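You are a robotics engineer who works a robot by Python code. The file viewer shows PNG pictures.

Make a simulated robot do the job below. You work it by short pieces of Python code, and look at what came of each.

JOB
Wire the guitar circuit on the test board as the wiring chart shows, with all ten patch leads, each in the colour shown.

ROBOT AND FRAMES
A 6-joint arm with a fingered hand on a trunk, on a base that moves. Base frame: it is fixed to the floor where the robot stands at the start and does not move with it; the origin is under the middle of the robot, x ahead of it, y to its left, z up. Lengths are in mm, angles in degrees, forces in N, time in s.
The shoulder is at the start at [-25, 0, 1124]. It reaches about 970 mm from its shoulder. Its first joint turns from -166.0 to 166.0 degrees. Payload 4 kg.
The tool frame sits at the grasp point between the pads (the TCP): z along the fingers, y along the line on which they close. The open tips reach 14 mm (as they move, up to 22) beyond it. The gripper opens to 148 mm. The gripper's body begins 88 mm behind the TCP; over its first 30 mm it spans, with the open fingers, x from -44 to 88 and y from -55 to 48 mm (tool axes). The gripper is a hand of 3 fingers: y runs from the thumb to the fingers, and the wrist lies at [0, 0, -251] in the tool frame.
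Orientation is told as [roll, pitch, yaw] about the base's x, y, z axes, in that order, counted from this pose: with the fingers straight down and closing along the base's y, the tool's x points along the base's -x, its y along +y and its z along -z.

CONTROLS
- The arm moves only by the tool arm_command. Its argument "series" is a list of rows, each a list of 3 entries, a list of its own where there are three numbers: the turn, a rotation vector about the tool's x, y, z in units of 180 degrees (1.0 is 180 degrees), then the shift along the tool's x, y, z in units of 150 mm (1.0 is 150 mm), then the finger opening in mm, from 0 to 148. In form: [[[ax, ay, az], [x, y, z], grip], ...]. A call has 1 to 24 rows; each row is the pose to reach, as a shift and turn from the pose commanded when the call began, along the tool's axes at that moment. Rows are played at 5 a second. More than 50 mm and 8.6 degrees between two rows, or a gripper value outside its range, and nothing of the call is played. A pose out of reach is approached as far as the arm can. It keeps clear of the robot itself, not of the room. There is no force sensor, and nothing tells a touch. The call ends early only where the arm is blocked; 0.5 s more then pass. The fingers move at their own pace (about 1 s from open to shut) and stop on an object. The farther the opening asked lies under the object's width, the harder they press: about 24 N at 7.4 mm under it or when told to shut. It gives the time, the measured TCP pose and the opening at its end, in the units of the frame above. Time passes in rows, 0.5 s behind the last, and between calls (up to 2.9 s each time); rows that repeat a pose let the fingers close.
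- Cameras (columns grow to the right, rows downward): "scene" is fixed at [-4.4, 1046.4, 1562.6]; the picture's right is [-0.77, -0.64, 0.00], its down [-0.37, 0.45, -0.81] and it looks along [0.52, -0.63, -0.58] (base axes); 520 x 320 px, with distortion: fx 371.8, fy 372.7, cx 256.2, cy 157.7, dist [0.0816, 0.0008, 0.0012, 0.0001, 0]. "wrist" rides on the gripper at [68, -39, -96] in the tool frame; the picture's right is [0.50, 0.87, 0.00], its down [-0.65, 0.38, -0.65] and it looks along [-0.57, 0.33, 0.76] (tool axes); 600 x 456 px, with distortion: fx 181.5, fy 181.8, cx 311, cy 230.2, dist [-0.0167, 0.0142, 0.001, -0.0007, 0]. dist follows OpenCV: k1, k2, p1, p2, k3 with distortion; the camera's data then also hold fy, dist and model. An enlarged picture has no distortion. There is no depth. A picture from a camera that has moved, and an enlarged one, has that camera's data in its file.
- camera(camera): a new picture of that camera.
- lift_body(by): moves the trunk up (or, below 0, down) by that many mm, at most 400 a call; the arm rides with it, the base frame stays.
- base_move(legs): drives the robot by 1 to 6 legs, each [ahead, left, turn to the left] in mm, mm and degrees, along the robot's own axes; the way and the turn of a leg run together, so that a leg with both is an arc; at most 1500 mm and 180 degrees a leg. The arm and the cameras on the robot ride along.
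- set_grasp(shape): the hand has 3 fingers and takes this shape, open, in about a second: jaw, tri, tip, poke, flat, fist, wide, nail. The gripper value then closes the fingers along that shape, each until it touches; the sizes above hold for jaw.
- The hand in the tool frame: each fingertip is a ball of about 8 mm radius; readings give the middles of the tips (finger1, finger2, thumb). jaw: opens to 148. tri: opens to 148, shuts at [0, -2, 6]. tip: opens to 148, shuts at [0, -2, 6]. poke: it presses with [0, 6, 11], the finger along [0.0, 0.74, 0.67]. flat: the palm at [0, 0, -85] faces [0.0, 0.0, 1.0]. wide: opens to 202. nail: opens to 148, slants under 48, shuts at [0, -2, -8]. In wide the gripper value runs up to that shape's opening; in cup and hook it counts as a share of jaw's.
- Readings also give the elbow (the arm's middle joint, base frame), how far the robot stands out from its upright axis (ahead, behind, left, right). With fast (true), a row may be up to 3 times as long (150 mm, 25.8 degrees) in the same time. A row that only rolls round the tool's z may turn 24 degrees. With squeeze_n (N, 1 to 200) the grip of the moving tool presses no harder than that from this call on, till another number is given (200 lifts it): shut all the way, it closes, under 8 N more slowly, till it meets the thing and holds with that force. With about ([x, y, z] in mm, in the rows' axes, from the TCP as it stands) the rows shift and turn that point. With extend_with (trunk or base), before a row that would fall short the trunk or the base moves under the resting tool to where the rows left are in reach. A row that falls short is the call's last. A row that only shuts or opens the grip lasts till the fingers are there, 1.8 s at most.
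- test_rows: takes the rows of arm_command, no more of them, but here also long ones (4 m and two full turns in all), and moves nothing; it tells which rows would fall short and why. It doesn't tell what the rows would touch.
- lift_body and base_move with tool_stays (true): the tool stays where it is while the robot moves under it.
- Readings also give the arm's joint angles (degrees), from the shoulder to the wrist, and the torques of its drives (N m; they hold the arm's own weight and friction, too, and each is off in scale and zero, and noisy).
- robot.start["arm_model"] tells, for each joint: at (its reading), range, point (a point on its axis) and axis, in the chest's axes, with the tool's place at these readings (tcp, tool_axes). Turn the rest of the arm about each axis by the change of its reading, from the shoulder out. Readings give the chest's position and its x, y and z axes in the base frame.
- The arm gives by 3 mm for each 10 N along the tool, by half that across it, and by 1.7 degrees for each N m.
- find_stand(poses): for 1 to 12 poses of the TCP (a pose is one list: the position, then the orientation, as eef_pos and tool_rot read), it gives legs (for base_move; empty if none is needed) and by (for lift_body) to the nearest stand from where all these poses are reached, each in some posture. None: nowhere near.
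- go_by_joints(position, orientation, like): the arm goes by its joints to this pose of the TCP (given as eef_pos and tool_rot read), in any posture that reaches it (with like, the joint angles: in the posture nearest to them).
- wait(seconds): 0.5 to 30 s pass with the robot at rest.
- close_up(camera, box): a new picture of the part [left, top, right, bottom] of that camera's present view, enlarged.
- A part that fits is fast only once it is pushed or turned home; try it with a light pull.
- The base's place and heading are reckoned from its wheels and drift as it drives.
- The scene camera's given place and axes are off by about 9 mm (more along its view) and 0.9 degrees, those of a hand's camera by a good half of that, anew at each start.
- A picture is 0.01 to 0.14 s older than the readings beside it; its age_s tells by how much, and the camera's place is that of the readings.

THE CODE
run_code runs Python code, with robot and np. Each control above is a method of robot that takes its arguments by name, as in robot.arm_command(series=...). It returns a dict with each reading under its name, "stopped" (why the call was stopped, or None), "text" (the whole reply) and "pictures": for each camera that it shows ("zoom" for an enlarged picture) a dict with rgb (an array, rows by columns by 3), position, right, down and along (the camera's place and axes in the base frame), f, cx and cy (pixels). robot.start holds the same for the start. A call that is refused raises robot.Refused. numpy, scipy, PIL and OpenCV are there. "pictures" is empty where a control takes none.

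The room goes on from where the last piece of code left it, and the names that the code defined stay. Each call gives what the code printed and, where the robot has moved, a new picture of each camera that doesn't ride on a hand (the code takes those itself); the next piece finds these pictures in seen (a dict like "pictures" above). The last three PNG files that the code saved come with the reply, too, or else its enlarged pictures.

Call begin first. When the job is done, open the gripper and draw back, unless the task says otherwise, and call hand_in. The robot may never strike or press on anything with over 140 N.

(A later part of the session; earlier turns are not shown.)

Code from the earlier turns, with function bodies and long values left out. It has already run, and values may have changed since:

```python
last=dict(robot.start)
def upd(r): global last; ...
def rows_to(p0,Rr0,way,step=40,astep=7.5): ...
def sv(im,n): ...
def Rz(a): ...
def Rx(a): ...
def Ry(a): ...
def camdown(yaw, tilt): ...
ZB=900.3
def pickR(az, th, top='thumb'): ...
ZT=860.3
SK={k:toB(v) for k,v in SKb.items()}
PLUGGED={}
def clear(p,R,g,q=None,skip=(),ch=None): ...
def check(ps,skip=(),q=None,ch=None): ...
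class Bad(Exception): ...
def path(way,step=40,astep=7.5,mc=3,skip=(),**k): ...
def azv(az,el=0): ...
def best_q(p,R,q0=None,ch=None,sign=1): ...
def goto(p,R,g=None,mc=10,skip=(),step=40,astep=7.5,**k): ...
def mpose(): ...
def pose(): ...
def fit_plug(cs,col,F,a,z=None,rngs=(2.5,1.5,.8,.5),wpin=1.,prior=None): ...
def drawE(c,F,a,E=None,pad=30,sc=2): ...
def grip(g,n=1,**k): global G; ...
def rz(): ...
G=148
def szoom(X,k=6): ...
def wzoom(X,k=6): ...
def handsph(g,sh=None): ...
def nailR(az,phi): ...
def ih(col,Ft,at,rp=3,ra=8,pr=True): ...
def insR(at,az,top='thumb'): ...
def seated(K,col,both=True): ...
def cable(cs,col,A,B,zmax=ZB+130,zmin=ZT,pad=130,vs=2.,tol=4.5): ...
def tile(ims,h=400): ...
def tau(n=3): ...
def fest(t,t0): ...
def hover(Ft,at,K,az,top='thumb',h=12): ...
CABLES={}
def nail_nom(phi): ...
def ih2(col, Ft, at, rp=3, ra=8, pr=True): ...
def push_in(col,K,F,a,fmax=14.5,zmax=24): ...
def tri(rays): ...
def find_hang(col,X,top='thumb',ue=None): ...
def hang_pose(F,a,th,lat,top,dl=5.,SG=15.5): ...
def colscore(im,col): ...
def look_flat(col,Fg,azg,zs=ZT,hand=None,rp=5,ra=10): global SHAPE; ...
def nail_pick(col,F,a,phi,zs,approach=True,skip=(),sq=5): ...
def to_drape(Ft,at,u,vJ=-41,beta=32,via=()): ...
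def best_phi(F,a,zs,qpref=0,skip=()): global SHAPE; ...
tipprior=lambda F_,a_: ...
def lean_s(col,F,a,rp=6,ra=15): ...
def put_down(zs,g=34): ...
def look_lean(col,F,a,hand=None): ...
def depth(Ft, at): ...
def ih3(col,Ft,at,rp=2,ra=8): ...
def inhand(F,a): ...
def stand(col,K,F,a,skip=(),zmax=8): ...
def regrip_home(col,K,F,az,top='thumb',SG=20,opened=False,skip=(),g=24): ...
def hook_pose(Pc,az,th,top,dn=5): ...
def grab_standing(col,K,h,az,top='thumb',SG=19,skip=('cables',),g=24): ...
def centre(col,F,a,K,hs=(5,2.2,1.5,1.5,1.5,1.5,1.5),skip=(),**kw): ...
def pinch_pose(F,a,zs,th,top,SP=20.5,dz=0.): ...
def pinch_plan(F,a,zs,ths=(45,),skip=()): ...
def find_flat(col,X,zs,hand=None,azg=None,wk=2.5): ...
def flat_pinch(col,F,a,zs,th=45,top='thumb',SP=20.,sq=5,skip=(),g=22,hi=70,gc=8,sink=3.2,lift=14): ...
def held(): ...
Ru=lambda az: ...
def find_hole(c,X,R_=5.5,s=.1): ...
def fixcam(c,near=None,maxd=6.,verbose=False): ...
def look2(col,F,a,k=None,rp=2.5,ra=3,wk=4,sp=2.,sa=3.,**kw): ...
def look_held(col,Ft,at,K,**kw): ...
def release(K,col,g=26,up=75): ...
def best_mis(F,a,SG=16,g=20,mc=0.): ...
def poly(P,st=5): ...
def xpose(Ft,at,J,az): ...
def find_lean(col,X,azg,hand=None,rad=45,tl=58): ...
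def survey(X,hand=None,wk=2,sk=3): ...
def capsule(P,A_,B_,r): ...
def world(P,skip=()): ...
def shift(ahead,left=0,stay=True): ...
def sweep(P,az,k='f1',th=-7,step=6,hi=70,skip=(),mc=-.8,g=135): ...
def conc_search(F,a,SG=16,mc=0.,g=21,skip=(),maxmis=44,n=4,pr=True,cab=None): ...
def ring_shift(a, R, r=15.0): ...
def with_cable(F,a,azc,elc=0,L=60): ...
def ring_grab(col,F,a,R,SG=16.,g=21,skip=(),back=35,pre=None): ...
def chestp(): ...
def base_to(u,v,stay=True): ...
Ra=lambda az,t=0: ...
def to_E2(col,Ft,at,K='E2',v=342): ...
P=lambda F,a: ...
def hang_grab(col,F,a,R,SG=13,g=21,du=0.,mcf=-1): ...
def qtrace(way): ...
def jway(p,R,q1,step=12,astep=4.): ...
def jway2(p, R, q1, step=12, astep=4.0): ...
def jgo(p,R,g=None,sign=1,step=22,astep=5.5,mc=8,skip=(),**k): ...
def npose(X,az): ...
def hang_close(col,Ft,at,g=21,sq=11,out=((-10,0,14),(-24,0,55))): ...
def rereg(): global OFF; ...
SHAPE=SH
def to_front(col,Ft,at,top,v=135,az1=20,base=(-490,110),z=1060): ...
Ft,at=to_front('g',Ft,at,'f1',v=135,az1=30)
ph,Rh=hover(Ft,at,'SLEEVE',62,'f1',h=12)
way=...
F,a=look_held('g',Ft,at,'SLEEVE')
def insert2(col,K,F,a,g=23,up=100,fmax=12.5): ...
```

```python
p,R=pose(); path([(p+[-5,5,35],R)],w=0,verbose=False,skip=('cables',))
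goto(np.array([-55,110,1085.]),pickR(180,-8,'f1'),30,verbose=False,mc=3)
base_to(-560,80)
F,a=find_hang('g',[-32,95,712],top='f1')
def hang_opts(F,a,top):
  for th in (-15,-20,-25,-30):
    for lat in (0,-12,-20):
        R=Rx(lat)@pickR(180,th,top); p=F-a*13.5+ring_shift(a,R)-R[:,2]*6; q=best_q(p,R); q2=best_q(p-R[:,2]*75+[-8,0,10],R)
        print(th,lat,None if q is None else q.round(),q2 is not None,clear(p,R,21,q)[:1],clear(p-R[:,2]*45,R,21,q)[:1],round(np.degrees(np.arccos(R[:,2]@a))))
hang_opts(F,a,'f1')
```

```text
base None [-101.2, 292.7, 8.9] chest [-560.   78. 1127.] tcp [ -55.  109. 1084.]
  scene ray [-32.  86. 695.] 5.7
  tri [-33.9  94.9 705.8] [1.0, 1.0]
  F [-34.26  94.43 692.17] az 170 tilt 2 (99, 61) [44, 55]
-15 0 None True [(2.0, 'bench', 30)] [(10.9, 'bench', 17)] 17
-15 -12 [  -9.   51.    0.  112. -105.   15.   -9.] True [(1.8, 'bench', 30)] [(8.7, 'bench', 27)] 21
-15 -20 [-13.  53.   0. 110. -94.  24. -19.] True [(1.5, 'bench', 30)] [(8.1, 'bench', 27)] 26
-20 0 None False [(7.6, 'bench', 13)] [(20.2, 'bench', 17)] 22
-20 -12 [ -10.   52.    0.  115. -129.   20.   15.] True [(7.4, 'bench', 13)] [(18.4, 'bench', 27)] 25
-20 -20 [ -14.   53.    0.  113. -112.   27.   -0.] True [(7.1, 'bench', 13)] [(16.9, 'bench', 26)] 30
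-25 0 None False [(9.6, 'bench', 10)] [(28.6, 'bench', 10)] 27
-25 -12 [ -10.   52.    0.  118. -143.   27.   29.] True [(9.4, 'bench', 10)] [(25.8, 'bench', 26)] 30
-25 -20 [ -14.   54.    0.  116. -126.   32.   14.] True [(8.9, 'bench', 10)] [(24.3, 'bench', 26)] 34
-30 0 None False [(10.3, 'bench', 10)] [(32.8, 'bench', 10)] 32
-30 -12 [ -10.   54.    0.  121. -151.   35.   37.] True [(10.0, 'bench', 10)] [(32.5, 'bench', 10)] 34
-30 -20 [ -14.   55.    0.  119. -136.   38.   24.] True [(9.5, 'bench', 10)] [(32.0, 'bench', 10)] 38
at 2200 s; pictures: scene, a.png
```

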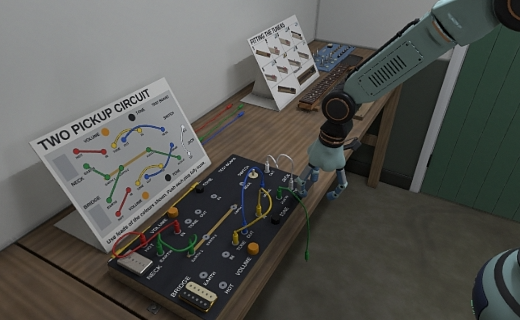

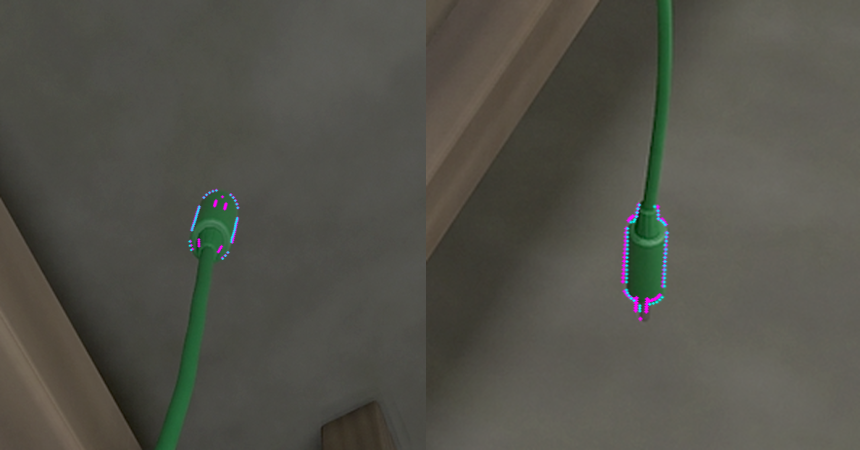

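```python
Ft,at=hang_grab('g',F,a,Rx(-11)@pickR(180,-24,'f1'),SG=15,g=21,du=0,mcf=0)
```

```text
look [-1.7  0.3 -0.6] [-0.11 -0.04 -0.99] (90, 57)
  look [-0.1  0.6 -1.5] [-0.07 -0.03 -1.  ] (61, 51)
  clr [(9.7, 'bench', 13), (33.1, 'board', 27)]
  contact -2.5 [0.9 0.4 0.7]
   [ 3.8  5.6 18.8] [0.31 0.38 0.87] s [ -6.3 -15.1 -20.9] d [17.  17.8 16.7] (50, 47)
at 2207 s; pictures: scene, a.png
```

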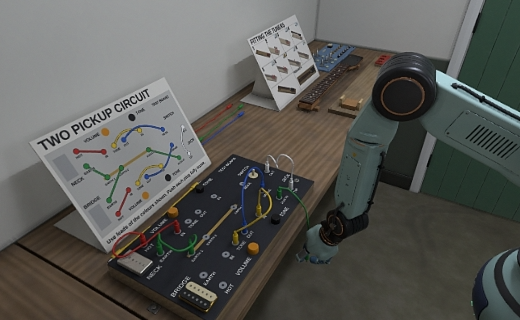

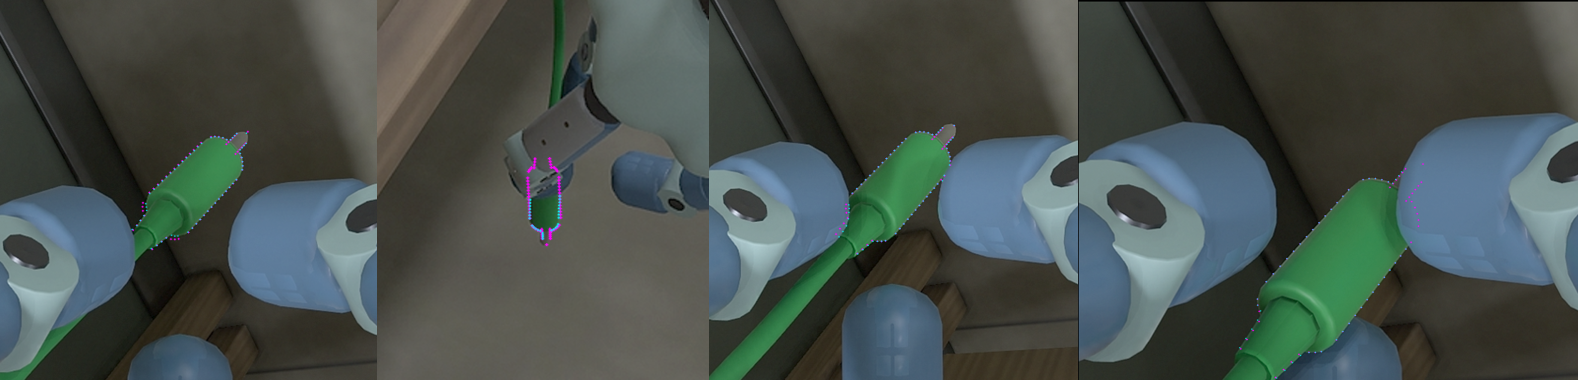

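```python
Ft,at=hang_close('g',Ft,at)
for az in (0,15,30,45):
    ph,Rh=hover(Ft,at,'E3',az,'f1',h=12); q=best_q(ph,Rh); print(az,None if q is None else q.round(),clear(ph,Rh,8)[:2],clear(ph-[0,0,25],Rh,22)[:3])
```

```text
[ 2.4  3.9 20.4] [0.22 0.27 0.94] ang 20.2 s [-12.3 -17.4 -20.2] d [12.8 10.4 13. ] (40, 28) gap 14.9
   in [6.0, 4.5, 7.6] r [12.2 11.2 14. ] z [4.8 4.2 4.5] 14.9 2210.1
   [ 2.   2.4 21. ] [0.19 0.16 0.97] ang 14.8 s [-14.5 -18.  -19.1] d [13.3  9.  12.1] (36, 26) gap 14.8
   in [5.9, 3.9, 7.1] r [12.1  9.9 12.6] z [3.7 4.  4.2] 14.8 2212.8
0 None [(12.4, 'cB2', 17), (29.3, 'board', 0)] [(2.5, 'board', 0), (18.3, 'cB2', 18), (42.5, 'bench', 0)]
15 None [(15.6, 'cB2', 26), (29.3, 'board', 0)] [(2.5, 'board', 0), (18.6, 'cB2', 26), (42.5, 'bench', 0)]
30 None [(6.5, 'cB2', 26), (29.3, 'board', 0)] [(2.5, 'board', 0), (9.9, 'cB2', 27), (41.1, 'pBTI', 22)]
45 None [(-0.3, 'cB2', 26), (29.3, 'board', 0)] [(2.5, 'board', 0), (4.0, 'cB2', 27), (33.3, 'cY2', 26)]
at 2213 s; pictures: scene, a.png
```

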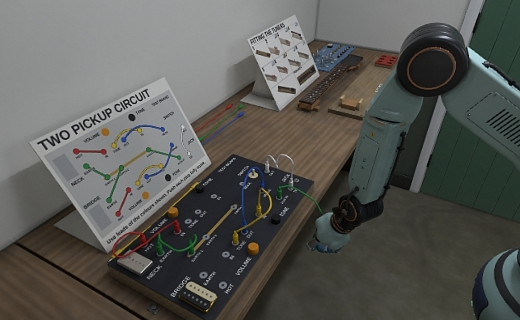

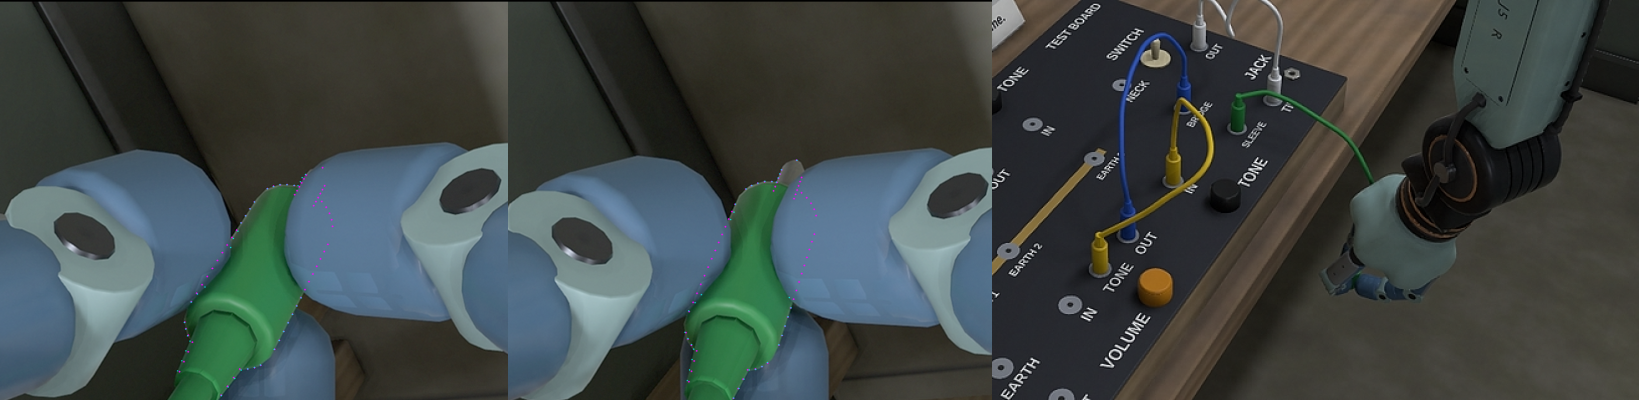

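```python
way=[(np.array([-75,100,850.]),Rx(-22)@pickR(180,-22,'f1')),(np.array([-85,112,960.]),Rx(-22)@pickR(175,-10,'f1')),(np.array([-50,130,1060.]),insR(at,155,'f1')),(np.array([0,145,1095.]),insR(at,130,'f1'))]
qtrace(way); path(way,step=12,astep=4,w=0,mc=3); print(rz()); i0=szoom(np.array([40,150,1000.]),2.4)['rgb']
base_to(-440,120); Ft,at=ih2('g',Ft,at,rp=2,ra=5)
ph,Rh=hover(Ft,at,'E3',25,'f1',h=12)
way=[(np.array([80,175,1100.]),insR(at,80,'f1')),(np.array([155,220,1070.]),Rh),(ph+[14,8,45],Rh),(ph,Rh)]
qtrace(way); print(check(rows_to(*pose(),[(w[0],w[1],G) for w in way],12,5)))
sv(tile([i0,drawE(ih.c,Ft,at,fit_plug.E[0],pad=200)],420),'a.png')
```

```text
n 30 min q5 24.0 maxstep [1. 2. 0. 3. 9. 3. 8.] err 0.2 end [-16.  16.   0.  92. -19.  62. -47.]
at [   0.  145. 1095.] gap 15.3 q [-16.  16.   0.  92. -19.  62. -47.] clr (27.7, 'bench', 26)
('r', array([11.4,  9.9, 12.6]), 'z', array([3.5, 4. , 4.2]), 15.3, 2220.5)
  base None [9.0, 351.8, 9.3] chest [-441.  120. 1128.] tcp [   1.  145. 1096.]
   [ 1.5  1.3 21.3] [0.15 0.12 0.98] ang 11.3 s [-15.1 -18.  -18.7] d [13.   9.4 11.7] (30, 21) gap 15.2
  n 37 min q5 56.0 maxstep [0. 1. 0. 2. 1. 2. 4.] err 0.2 end [-11.  39.   0.  76.  -3.  68.  46.]
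(np.float64(0.19952906155010697), (7.1, 'cB2', 26), np.float64(4.625038545161703), array([-10.7 ,  39.38,   0.  ,  76.42,  -2.83,  67.91,  46.3 ]))
at 2224 s; pictures: scene, a.png
```

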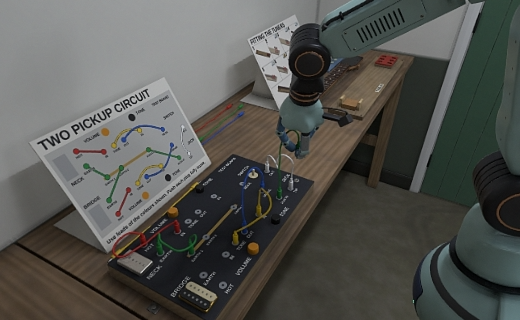

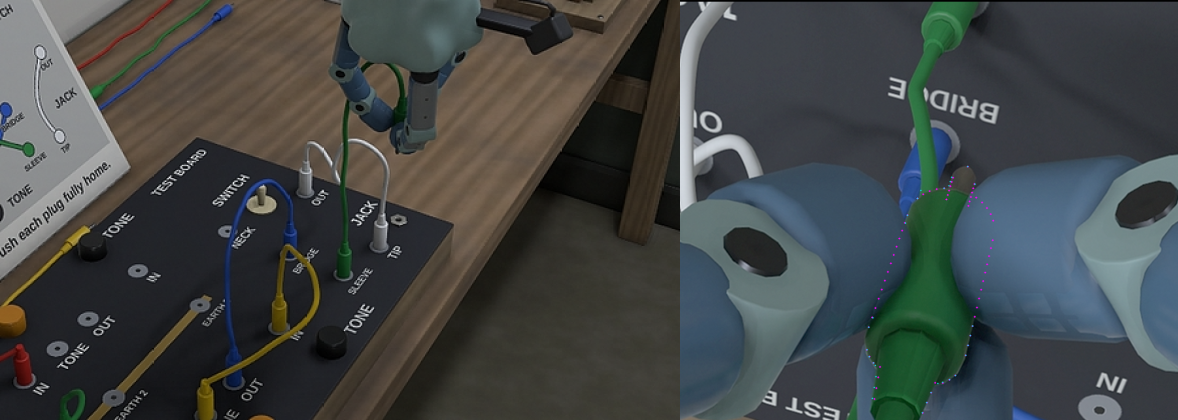

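```python
way=[(np.array([75,170,1068.]),insR(at,80,'f1')),(np.array([148,212,1045.]),Rh),(ph+[14,8,45],Rh),(ph,Rh)]
path(way,step=10,astep=4,hold=2,w=.6,mc=0); print(rz())
F,a=look_held('g',Ft,at,'E3')
sv(tile([szoom(np.array([100,170,950.]),3)['rgb'],drawE(look2.c,F,a,look2.E[0],pad=70),drawE(look2.s,F,a,look2.E[1],pad=40)],400),'a.png')
```

```text
at [141.61 208.92 947.36] gap 15.1 q [-11.  39.   0.  77.  -3.  68.  47.] clr (7.1, 'cB2', 26)
('r', array([11.7,  9.8, 12.6]), 'z', array([4. , 4. , 4.2]), 15.1, 2232.5)
  tip [-1.1 -0.7 13.5] axis [-0.02 -0.07 -1.  ] (50, 41) [29, 21] fix [-0.2 -0.9]
at 2232 s; pictures: scene, a.png
```

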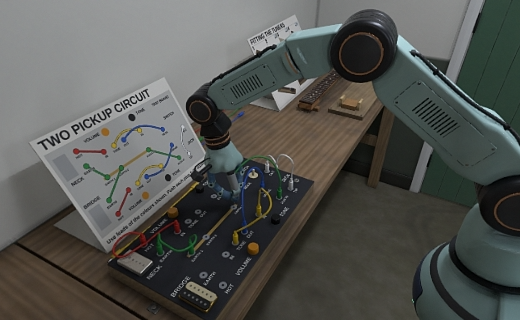

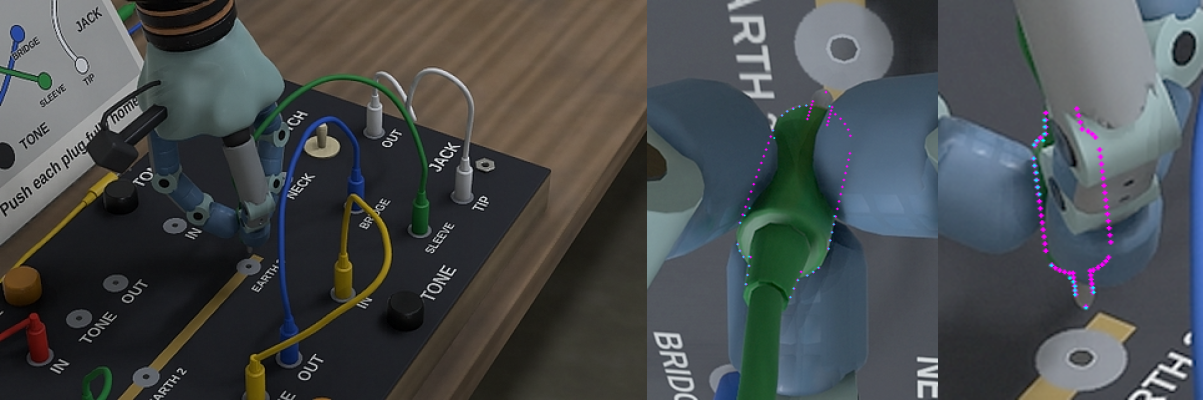

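```python
def spin(F,deg):
    p,R=pose(); Q=Rz(deg); path([(F+Q@(p-F),Q@R)],step=5,astep=4,hold=2,w=0,skip=('cables',),mc=0,verbose=False)
spin(F,22); F,a=look2('g',F,Rz(22)@a,'E3',sa=6.,ra=5)
sv(tile([drawE(look2.c,F,a,look2.E[0],pad=70),drawE(look2.s,F,a,look2.E[1],pad=40)],400),'c.png')
h=insert2('g','E3',F,a,g=24,up=125)
```

```text
tip [-0.2 -2.2 12.7] axis [-0.01 -0.07 -1.  ] (72, 54) [29, 43] fix [ 0.3 -0.8]
  tip [-0.9  1.1  5.4] axis [-0.   -0.01 -1.  ] (70, 47) [27, 43] fix [-0.4 -0.4]
  tip [-0.1  0.4  2. ] axis [-0.01  0.01 -1.  ] (69, 44) [27, 42] fix [ 0.5 -0.6]
  push  1:-0.5 3:0.3 6:3.9 8:2.8
  tip [-0.   0.1 -6.4] axis [-0.01  0.02 -1.  ] (73, 55) [30, 43] fix [-0.7 -1.1]
   r [11.7 10.3 11.8] z [4.  3.4 5.4] 14.0 2240.2
  push  9:2.7 11:5.2 13:7.0 14:9.8 16:7.4 17:7.1 19:9.2 20:11.7 22:14.0
  seated E3 [-0.68 -0.04  0.12] [-0.02 -0.01 -1.  ] (33, 22)
  seated E3 [ 0.05 -0.1  -0.44] [-0.  0. -1.] (104, 98)
at 2253 s; pictures: scene, c.png, a.png, b.png
```

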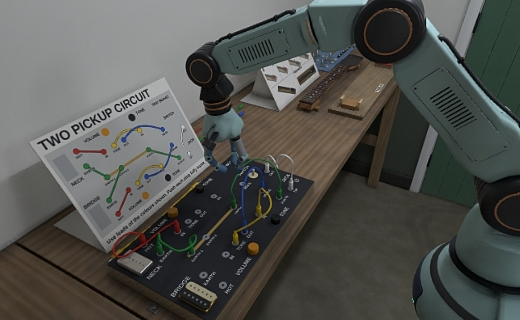

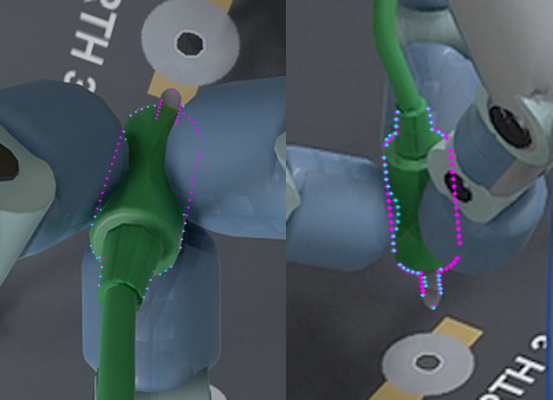

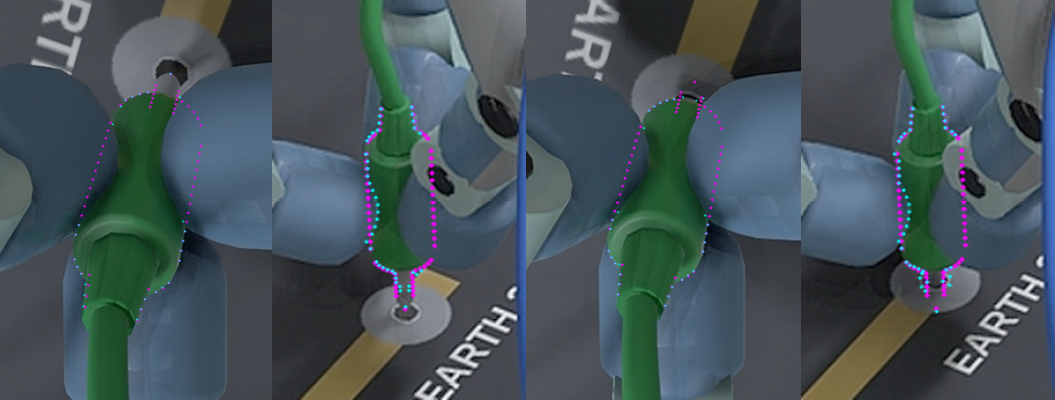

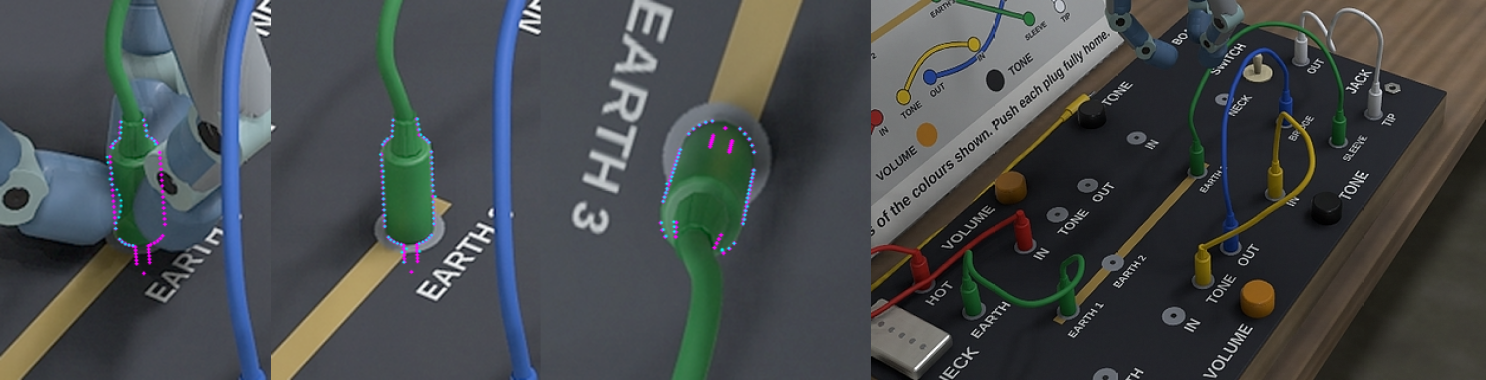

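```python
p,R=pose(); path([(p+[0,0,50],R)],w=0,verbose=False,skip=('cables',))
base_to(-345,60); rereg()
goto(np.array([170,130,1135.]),camdown(0,8),120,hold=2)
cs=[fixcam(szoom(np.array([100,130,960.]),3),SK['SWN']),wzoom(np.array([90,120,950.]),1.6)]
for k,col,A,B in (('G3','g','E3','SLEEVE'),('W','w','SWO','TIP')):
    try:
        C=cable(cs,col,SK[A]+[0,0,37],SK[B]+[0,0,37],pad=100,zmin=ZB+20,zmax=ZB+170); print(k,len(C)*5); print(C[::5].round().tolist())
        if 220<len(C)*5<285: CABLES[k]=C
    except Exception as e: print(k,e)
sv(tile([cs[0]['rgb'],cs[1]['rgb']],420),'a.png')
def lane_search(extra,zup=0):
    global SHAPE
    SH=SHAPE;SHAPE='nail'; old=dict(PLUGGED); PLUGGED.update({k:'x' for k in extra}); out=[]
    for M in [(u,v) for u in range(228,268,6) for v in range(236,268,6)]:
        for ro in range(0,120,10):
            R=pickR(ro,0,'thumb'); S=handsph(30,'nail')[:30]; P=np.array([M[0],M[1],ZB+2+zup])+S[:,:3]@R.T; D=world(P,('board','cables'))
            out.append((round(min(float((v-S[:,3]).min()) for k,v in D.items() if k!='board'),1),M,ro))
    PLUGGED.clear(); PLUGGED.update(old); SHAPE=SH; return sorted(out)[::-1][:6]
print(lane_search(['NVO'])); print(lane_search(['NVO','NVT','NTI']))
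```

```text
base None [113.1, 311.4, 9.3] chest [-345.   60. 1129.] tcp [ 142.  208. 1086.]
  disc [ 0.85 -1.21  0.74  0.01 -0.18 -0.12 14.  ]
  disc [ 0.1  -0.11  0.73  0.03 -0.15 -0.   15.  ]
at [ 169.94  130.24 1135.33] gap 119.8 q [ -9.  15.   0.  85.  -0.  80. -51.] clr (105.5, 'cW', 20)
G3 240
[[139.0, 208.0, 939.0], [147.0, 200.0, 960.0], [147.0, 183.0, 978.0], [145.0, 162.0, 990.0], [139.0, 140.0, 1000.0], [123.0, 122.0, 1006.0], [103.0, 108.0, 1003.0], [83.0, 102.0, 991.0], [65.0, 107.0, 974.0], [56.0, 109.0, 951.0]]
W 230
[[139.0, 26.0, 939.0], [131.0, 27.0, 959.0], [111.0, 42.0, 962.0], [95.0, 59.0, 970.0], [87.0, 77.0, 986.0], [76.0, 76.0, 1007.0], [54.0, 72.0, 1008.0], [43.0, 65.0, 987.0], [44.0, 61.0, 963.0], [46.0, 59.0, 939.0]]
[(13.5, (264, 242), 70), (11.7, (264, 248), 70), (11.6, (264, 236), 80), (9.9, (264, 236), 70), (9.3, (240, 236), 100), (8.7, (258, 242), 70)]
[(13.5, (264, 242), 70), (11.7, (264, 248), 70), (9.9, (264, 236), 70), (8.7, (258, 242), 70), (8.0, (264, 242), 80), (7.4, (264, 242), 60)]
at 2261 s; pictures: scene, a.png
```

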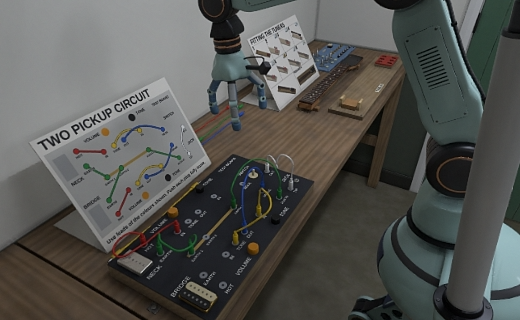

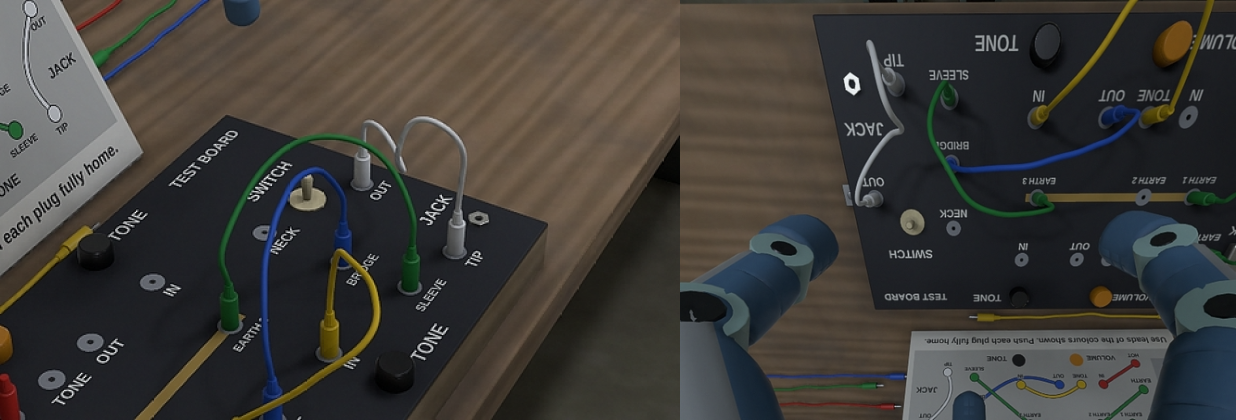

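```python
F,a=find_flat('y',[305,150],ZT,hand=[300,150,1100],azg=-90)
print(CABLES['R1'][::5].round().tolist())
```

```text
  lies [309.4 144.1 866.3] -91.2 (65, 51)
[[249.0, 418.0, 937.0], [263.0, 437.0, 944.0], [276.0, 459.0, 945.0], [277.0, 481.0, 940.0], [266.0, 497.0, 930.0], [251.0, 488.0, 922.0], [244.0, 465.0, 917.0], [241.0, 440.0, 915.0], [239.0, 415.0, 913.0], [235.0, 391.0, 916.0], [227.0, 368.0, 922.0], [213.0, 352.0, 934.0]]
at 2263 s; pictures: scene, a.png
```

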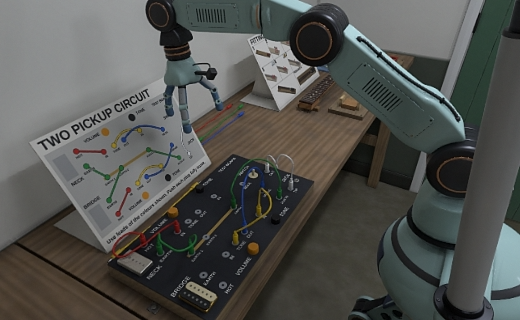

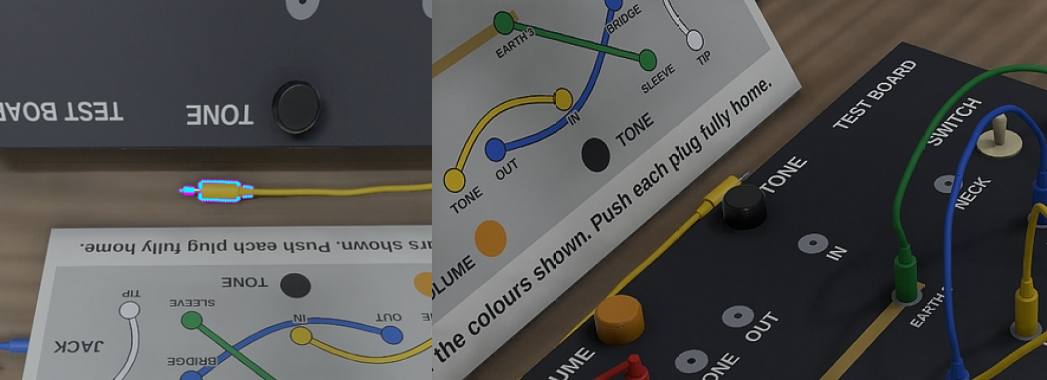

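```python
def clr_sh(p,R,g,sh,skip=('bench',)):
    S=handsph(g,sh); P=p+S[:,:3]@R.T; D=world(P,skip); return min((round(float((v-S[:,3]).min()),1),k,int((v-S[:,3]).argmin())) for k,v in D.items())
M=F-a*13
for sh,g in (('nail',26),('jaw',20)):
    out=[]
    for ro in (0,180):
        for tu in range(-20,21,4):
            for tv in (0,-20,-35):
                R=Rx(tv)@Ry(tu)@pickR(ro,0,'thumb'); p=M+[0,0,2]-R[:,2]*(6 if sh=='jaw' else -8.5)
                out.append((clr_sh(p,R,g,sh),ro,tu,tv))
    print(sh,sorted(out)[::-1][:4])
out=[]
for g in (60,90,135):
  for az in (60,75,90,105,120):
    for th in (-30,-40,-50):
      for ly in (0,-10,-20):
        R=Ry(ly)@pickR(az,th,'thumb'); t=np.array([0,-(g/2+8),6]); cs_=[]
        for X in ((314,185),(314,120),(314,50)):
            p=np.array([X[0],X[1],ZT+9.])-R@t; S=handsph(g,'jaw'); 
            cs_.append(clr_sh(p,R,g,'jaw'))
        out.append((min(cs_),g,az,th,ly))
print(*sorted(out)[::-1][:12],sep='\n')
sv(find_flat.c['rgb'],'a.png')
```

```text
nail [((-13.0, 'board', 23), 180, 20, 0), ((-13.3, 'chart', 23), 0, -8, 0), ((-14.2, 'chart', 26), 0, -8, -20), ((-14.2, 'board', 6), 0, -12, 0)]
jaw [((-2.6, 'chart', 26), 0, -4, 0), ((-3.8, 'chart', 6), 180, 20, 0), ((-3.8, 'board', 24), 180, 16, 0), ((-4.1, 'board', 5), 0, -8, 0)]
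((12.1, 'chart', 20), 135, 90, -50, -20)
((12.1, 'chart', 20), 135, 75, -50, -20)
((9.6, 'chart', 35), 135, 60, -50, -20)
((7.6, 'chart', 0), 135, 90, -40, -10)
((6.9, 'board', 26), 135, 105, -40, -20)
((6.5, 'board', 10), 135, 90, -40, -20)
((6.2, 'chart', 0), 90, 105, -50, -10)
((4.3, 'chart', 35), 135, 90, -50, -10)
((3.6, 'chart', 0), 135, 105, -50, -10)
((3.4, 'board', 27), 135, 105, -50, -20)
((2.5, 'board', 10), 60, 105, -50, -10)
((2.4, 'chart', 35), 135, 75, -40, -10)
at 2263 s; pictures: a.png
```

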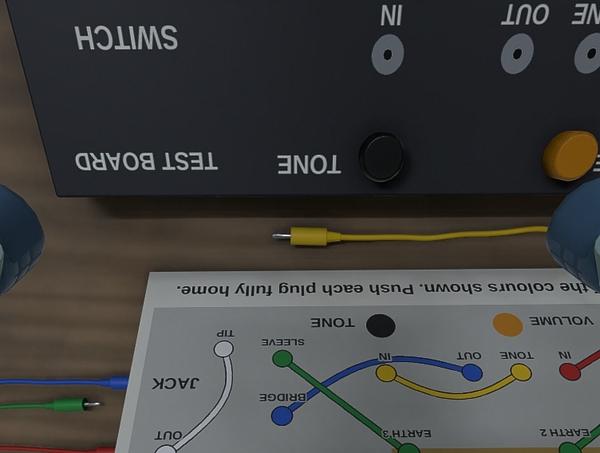

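```python
def fp(X,R,g,k='thumb'):
    f={'thumb':270,'f1':30,'f2':150}[k]; return np.array(X,float)-R@(azv(f)*(g/2+8)+[0,0,6])
for name,pts in (('wall',[(292,v,ZT+9) for v in (185,120,50,-10)]),('side',[(323,157,ZT+12),(298,157,ZT+9)])):
  out=[]
  for k in ('thumb','f1','f2'):
   for g in (70,100,135):
    for az in (70,80,90,100):
     for th in (-35,-45,-55):
      for ly in (5,0,-5,-10,-15):
        R=Ry(ly)@pickR(az,th,k)
        out.append((min(clr_sh(fp(X,R,g,k),R,g,'jaw') for X in pts),k,g,az,th,ly))
  print(name)
  for o in sorted(out)[::-1][:9]:
    R=Ry(o[5])@pickR(o[3],o[4],o[1]); p=fp(pts[0],R,o[2],o[1]); q=best_q(p,R); print(o,None if q is None else (q.round(),[x for x in clear(p,R,o[2],q,('bench',)) if x[2]>32][:1]))
sv(find_flat.c['rgb'],'a.png')
```

```text
wall
((6.5, 'board', 20), 'thumb', 135, 80, -45, -5) (array([-23.,  55.,   0.,  61., -41.,  84., 140.]), [(7.3, 'chart', 35)])
((6.5, 'board', 20), 'thumb', 135, 80, -55, -10) (array([-27.,  59.,   0.,  58., -48.,  91., 147.]), [(8.9, 'chart', 35)])
((6.5, 'board', 20), 'thumb', 135, 70, -35, -5) (array([-19.,  51.,   0.,  65., -31.,  78., 143.]), [(12.2, 'chart', 35)])
((6.5, 'board', 20), 'thumb', 135, 70, -35, -10) (array([-20.,  48.,   0.,  72., -34.,  71., 149.]), [(25.1, 'chart', 35)])
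((6.5, 'board', 20), 'thumb', 135, 70, -45, -10) (array([-23.,  55.,   0.,  62., -38.,  85., 150.]), [(13.8, 'chart', 35)])
((6.5, 'board', 20), 'thumb', 135, 70, -45, -15) (array([-24.,  52.,   0.,  69., -40.,  79., 156.]), [(26.5, 'chart', 35)])
((6.5, 'board', 20), 'thumb', 135, 70, -55, -15) (array([-26.,  59.,   0.,  56., -43.,  93., 155.]), [(13.2, 'chart', 35)])
((6.5, 'board', 20), 'thumb', 100, 80, -45, -10) (array([-25.,  55.,   0.,  65., -44.,  80., 147.]), [(10.0, 'chart', 35)])
((6.5, 'board', 10), 'f2', 135, 80, -35, 5) (array([ -19.,   57.,    0.,   54.,  -31.,   86., -114.]), [(150.1, 'wall', 33)])
side
((5.8, 'chart', 20), 'thumb', 135, 80, -45, -15) (array([-21.,  52.,   0.,  68., -47.,  75., 149.]), [(128.2, 'pNVI', 33)])
((5.8, 'chart', 10), 'f2', 135, 80, -35, -10) (array([ -17.,   49.,    0.,   70.,  -39.,   68., -100.]), [(165.0, 'pNVI', 33)])
((5.8, 'chart', 10), 'f2', 135, 80, -45, -5) (array([ -20.,   59.,    0.,   53.,  -42.,   85., -105.]), [(147.0, 'cY2', 41)])
((5.8, 'chart', 10), 'f2', 135, 80, -45, -10) (array([-21.,  55.,   0.,  61., -45.,  79., -98.]), [(138.9, 'pNVI', 33)])
((5.8, 'chart', 10), 'f2', 135, 80, -45, -15) (array([-21.,  52.,   0.,  68., -47.,  74., -91.]), [(128.2, 'pNVI', 33)])
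((5.8, 'chart', 10), 'f2', 135, 80, -55, -5) (array([ -23.,   66.,    0.,   41.,  -49.,   97., -107.]), [(91.8, 'cB2', 41)])
((5.8, 'chart', 10), 'f2', 135, 80, -55, -10) (array([-23.,  62.,   0.,  51., -50.,  91., -99.]), [(105.2, 'cB2', 40)])
((5.8, 'chart', 10), 'f2', 135, 80, -55, -15) (array([-24.,  59.,   0.,  58., -51.,  87., -91.]), [(104.7, 'pNVI', 33)])
((5.8, 'chart', 10), 'f2', 135, 70, -35, 0) (array([ -16.,   60.,    0.,   47.,  -30.,   88., -108.]), [(126.7, 'wall', 33)])
at 2263 s; pictures: a.png
```

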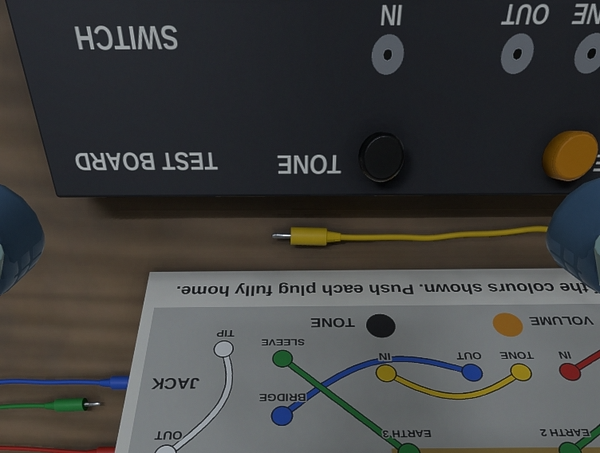

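```python
pts=[(292,v,ZT+9) for v in (185,120,50,-10)]+[(323,157,ZT+12),(298,157,ZT+9),(322,157,ZT+50),(300,185,ZT+30)]
for k in ('f1','f2'):
  for cfg in ((75,-42,-10),(70,-42,-10),(70,-45,-12),(75,-45,-8)):
    R=Ry(cfg[2])@pickR(cfg[0],cfg[1],k); print(k,cfg,[clr_sh(fp(X,R,135,k),R,135,'jaw') for X in pts], best_q(fp(pts[0],R,135,k),R).round())
kk='f1'; Rg=Ry(-10)@pickR(72,-43,kk)
goto(fp((300,157,ZT+150),Rg,135,kk),Rg,135,mc=8,astep=6)
path([(fp((312,157,ZT+55),Rg,135,kk),Rg)],step=12,hold=2,w=.6,mc=3)
t=np.array(last['fingertips']); p,R=mpose(); print((p+t@R.T).round(1))
sv(tile([wzoom(F,2.2)['rgb'],szoom(F,3)['rgb']],450),'a.png')
```

```text
f1 (75, -42, -10) [(6.5, 'board', 0), (6.5, 'board', 0), (6.5, 'board', 0), (6.8, 'board', 2), (5.8, 'chart', 0), (12.5, 'board', 0), (25.2, 'chart', 0), (14.5, 'board', 0)] [-23.  51.   0.  68. -40.  78.  28.]
f1 (70, -42, -10) [(6.5, 'board', 0), (6.5, 'board', 0), (6.5, 'board', 0), (7.7, 'board', 2), (5.8, 'chart', 0), (12.5, 'board', 0), (25.2, 'chart', 0), (14.5, 'board', 0)] [-22.  53.   0.  65. -37.  80.  30.]
f1 (70, -45, -12) [(6.5, 'board', 0), (6.5, 'board', 0), (6.5, 'board', 0), (7.6, 'board', 2), (5.8, 'chart', 0), (12.5, 'board', 0), (25.2, 'chart', 0), (14.5, 'board', 0)] [-23.  53.   0.  65. -39.  82.  32.]
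f1 (75, -45, -8) [(6.5, 'board', 0), (6.5, 'board', 0), (6.5, 'board', 0), (7.4, 'board', 2), (5.8, 'chart', 0), (12.5, 'board', 0), (25.2, 'chart', 0), (14.5, 'board', 0)] [-23.  55.   0.  62. -40.  84.  26.]
f2 (75, -42, -10) [(6.5, 'board', 10), (6.5, 'board', 10), (6.5, 'board', 10), (6.8, 'board', 12), (5.8, 'chart', 10), (12.5, 'board', 10), (25.2, 'chart', 10), (14.5, 'board', 10)] [-23.  51.   0.  68. -40.  78. -92.]
f2 (70, -42, -10) [(6.5, 'board', 10), (6.5, 'board', 10), (6.5, 'board', 10), (7.7, 'board', 12), (5.8, 'chart', 10), (12.5, 'board', 10), (25.2, 'chart', 10), (14.5, 'board', 10)] [-22.  53.   0.  65. -37.  80. -90.]
f2 (70, -45, -12) [(6.5, 'board', 10), (6.5, 'board', 10), (6.5, 'board', 10), (7.6, 'board', 12), (5.8, 'chart', 10), (12.5, 'board', 10), (25.2, 'chart', 10), (14.5, 'board', 10)] [-23.  53.   0.  65. -39.  82. -88.]
f2 (75, -45, -8) [(6.5, 'board', 10), (6.5, 'board', 10), (6.5, 'board', 10), (7.4, 'board', 12), (5.8, 'chart', 10), (12.5, 'board', 10), (25.2, 'chart', 10), (14.5, 'board', 10)] [-23.  55.   0.  62. -40.  84. -94.]
at [ 274.91  108.79 1061.96] gap 133.7 q [-21.  42.   0.  62. -38.  91.  19.] clr (65.4, 'chart', 10)
at [286.16 109.54 967.52] gap 133.7 q [-20.  50.   0.  62. -39.  84.  24.] clr (29.6, 'board', 0)
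[[311.8 158.8 915.3]
 [333.4  59.4 997.6]
 [212.5 100.6 975.5]]
at 2268 s; pictures: scene, a.png
```

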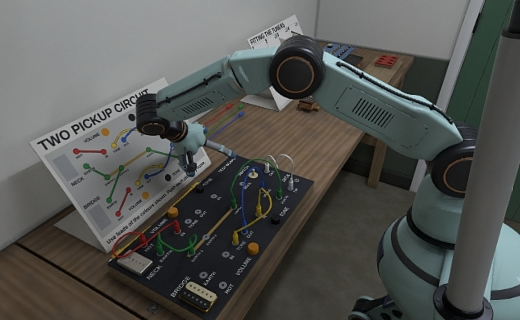

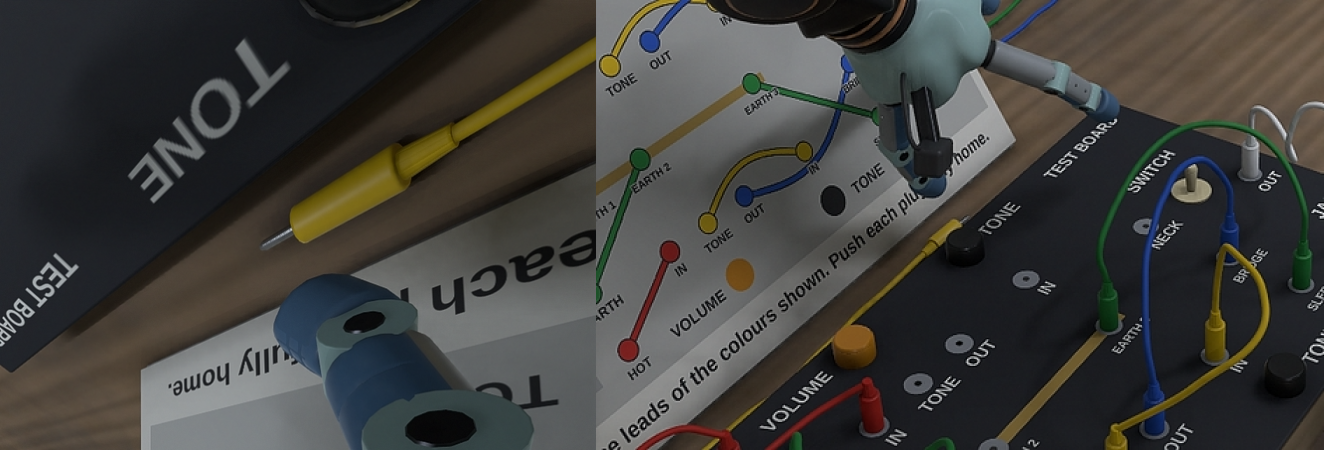

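```python
def fgo(pts,step=4,mc=1.5):
    path([(fp(X,Rg,135,kk),Rg) for X in pts],step=step,hold=1,w=0,mc=mc,verbose=False,skip=('bench',))
def fsee(): return wzoom(pose()[0]+Rg@(azv(30)*75.5+[0,0,6])+[-8,-5,0],2.6)['rgb']
fgo([(322,158,ZT+28)],step=6); t0=tau(1); ims=[]
fgo([(322,158,ZT+13)],step=3); print(fest(tau(1),t0)); ims.append(fsee())
fgo([(312,158,ZT+11)],step=3); print(fest(tau(1),t0)); ims.append(fsee())
fgo([(299,158,ZT+11)],step=3); print(fest(tau(1),t0)); ims.append(fsee())
sv(tile(ims,380),'a.png')
```

```text
[ 0.3  -0.12 -0.16]
[ 0.53 -0.12 -0.47]
[ 1.04 -0.1   0.12]
at 2274 s; pictures: scene, a.png
```

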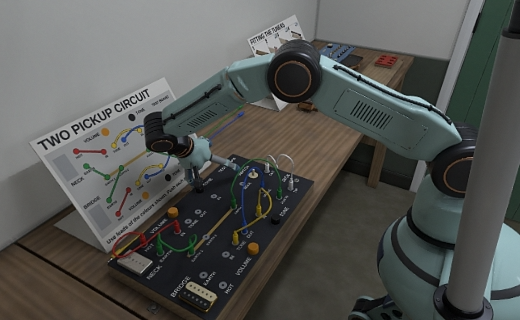

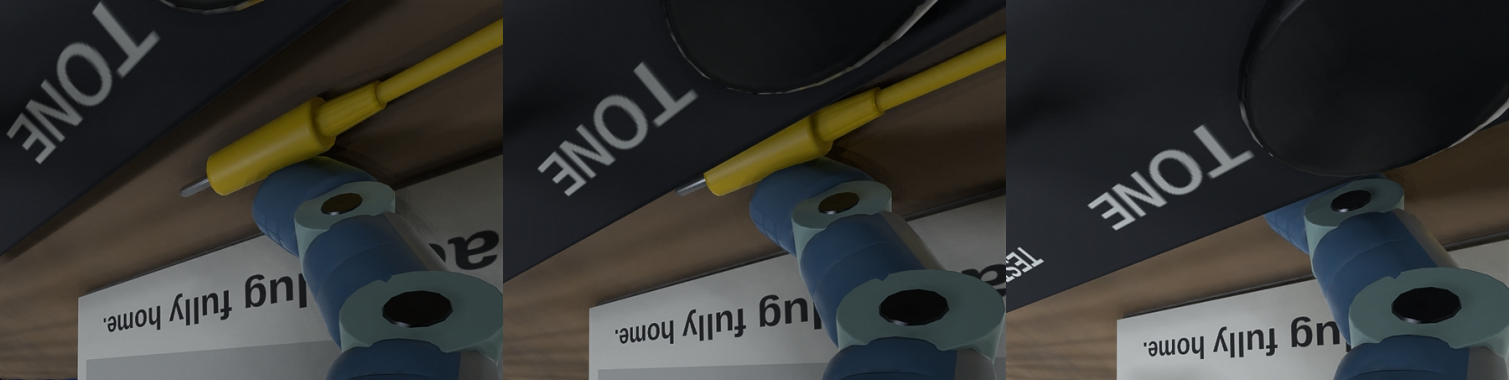

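```python
fgo([(304,160,ZT+12),(304,192,ZT+12)],step=6); fgo([(292.5,192,ZT+10)],step=3); print(fest(tau(1),t0)); t0=tau(1)
for v in (160,120,80,40):
    fgo([(292.5,v,ZT+10)],step=5); f=fest(tau(1),t0); print(v,f)
    if np.linalg.norm(f)>8: break
sv(tile([fsee(),szoom(np.array([300,200,870.]),2.2)['rgb']],420),'a.png')
```

```text
[1.06 0.09 0.06]
160 [-0.04  0.68  0.87]
120 [0.35 1.31 1.38]
80 [0.25 2.17 1.75]
40 [0.51 2.03 3.11]
at 2285 s; pictures: scene, a.png
```

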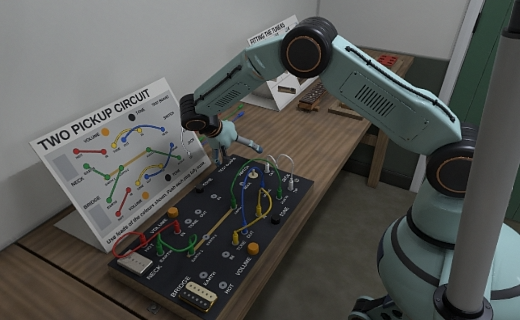

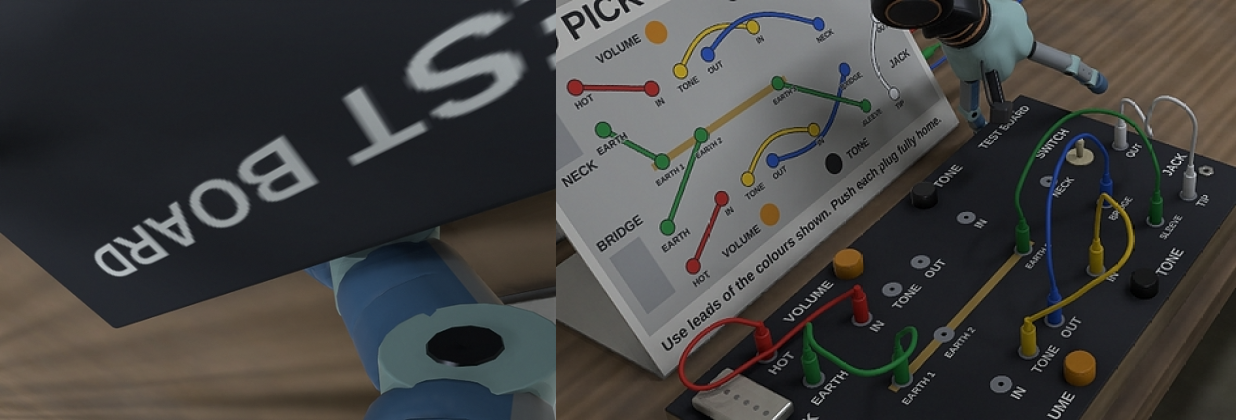

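```python
for v in (10,-15,-45):
    fgo([(292.5,v,ZT+10)],step=5); print(v,fest(tau(1),t0))
fgo([(300,-45,ZT+14),(305,-45,ZT+120)],step=10)
c,s=survey([295,20,ZT],hand=[290,10,1080],wk=1.6,sk=4)
sv(tile([c['rgb'],s['rgb']],450),'a.png')
```

```text
10 [0.62 2.32 2.65]
-15 [-0.66  1.37  1.56]
-45 [-1.09  2.93  2.91]
at 2295 s; pictures: scene, a.png
```

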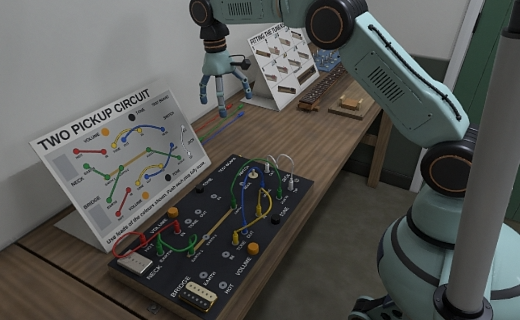

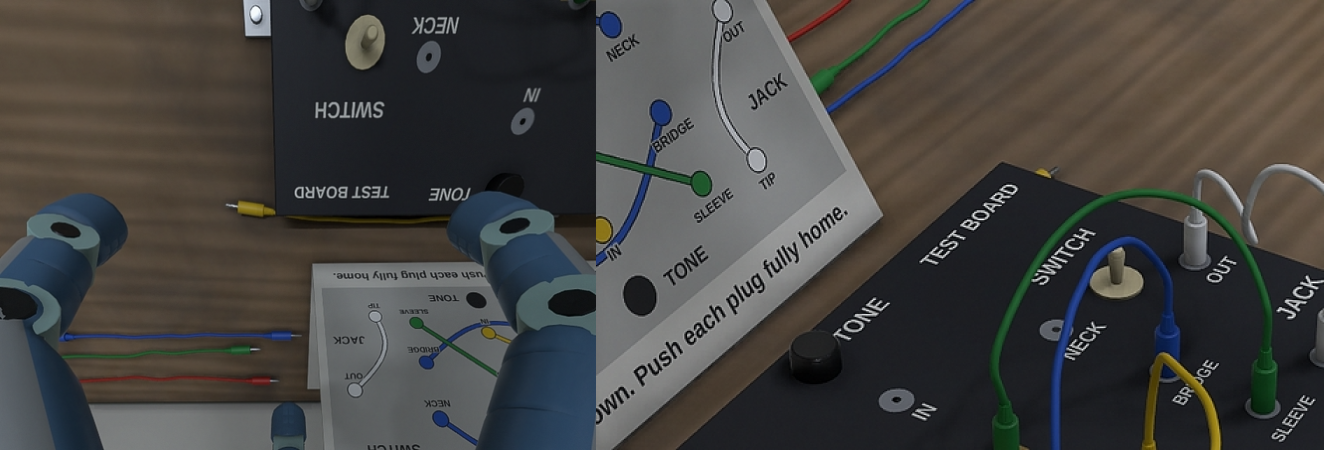

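```python
F,a=find_flat('y',[271,-32],ZT,hand=[255,-70,1050],azg=-103)
phi=best_phi(F,a,ZT,qpref=0)
SH=SHAPE;SHAPE='nail'
for X in ((215,-365),(200,-360),(230,-360)):
    Rd=nailR(-100,phi); pd=np.array([X[0],X[1],ZT+8])-Rd@nail_nom(phi)[0]; q=best_q(pd,Rd); print(X,None if q is None else q.round(),clear(pd,Rd,34,q,('bench',))[:2])
SHAPE=SH
```

```text
lies [275.9 -40.  866.3] -97.3 (65, 42)
  phi (180, (9.3, 'board', 26), np.float64(-2.0))
(215, -365) [ 37.  59.   0.  54.   5.  61. -30.] [(9.5, 'neckjig', 16), (66.6, 'chart2', 13)]
(200, -360) [ 37.  56.   0.  60.   6.  58. -31.] [(14.5, 'neckjig', 16), (80.1, 'chart2', 13)]
(230, -360) [ 36.  61.   0.  49.   5.  64. -29.] [(14.5, 'neckjig', 16), (54.1, 'chart2', 13)]
at 2297 s; pictures: scene, a.png
```

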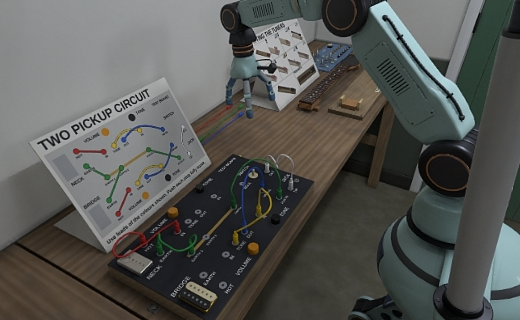

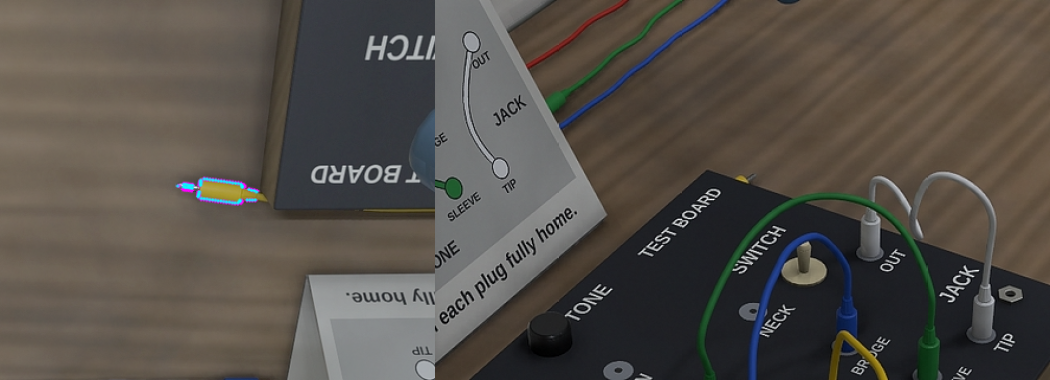

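```python
Ft,at=nail_pick('y',F,a,phi,ZT); i0=nail_pick.ims[-1]
path([npose((282,-120,885),-92),npose((280,-240,882),-94),npose((250,-330,880),-100)],step=12,astep=5,w=0,mc=6); print(rz())
sv(tile([i0,szoom(np.array([260,-200,870.]),3)['rgb'],robot.camera(camera='wrist')['pictures']['wrist']['rgb']],380),'a.png')
```

```text
refit [-0.36 -9.61  0.04] -1.4 (24, 17)
Traceback (most recent call last):
  File "code327", line 1, in <module>
    Ft,at=nail_pick('y',F,a,phi,ZT); i0=nail_pick.ims[-1]
          ~~~~~~~~~^^^^^^^^^^^^^^^^
  File "code170", line 16, in nail_pick
    if fit_plug.info[1]<20: sv(drawE(c,F2,a2,fit_plug.E[0]),'a.png'); raise Bad('poor fit')
                                                                      ^^^^^^^^^^^^^^^^^^^^^
Bad: poor fit
at 2305 s; pictures: scene, a.png
```

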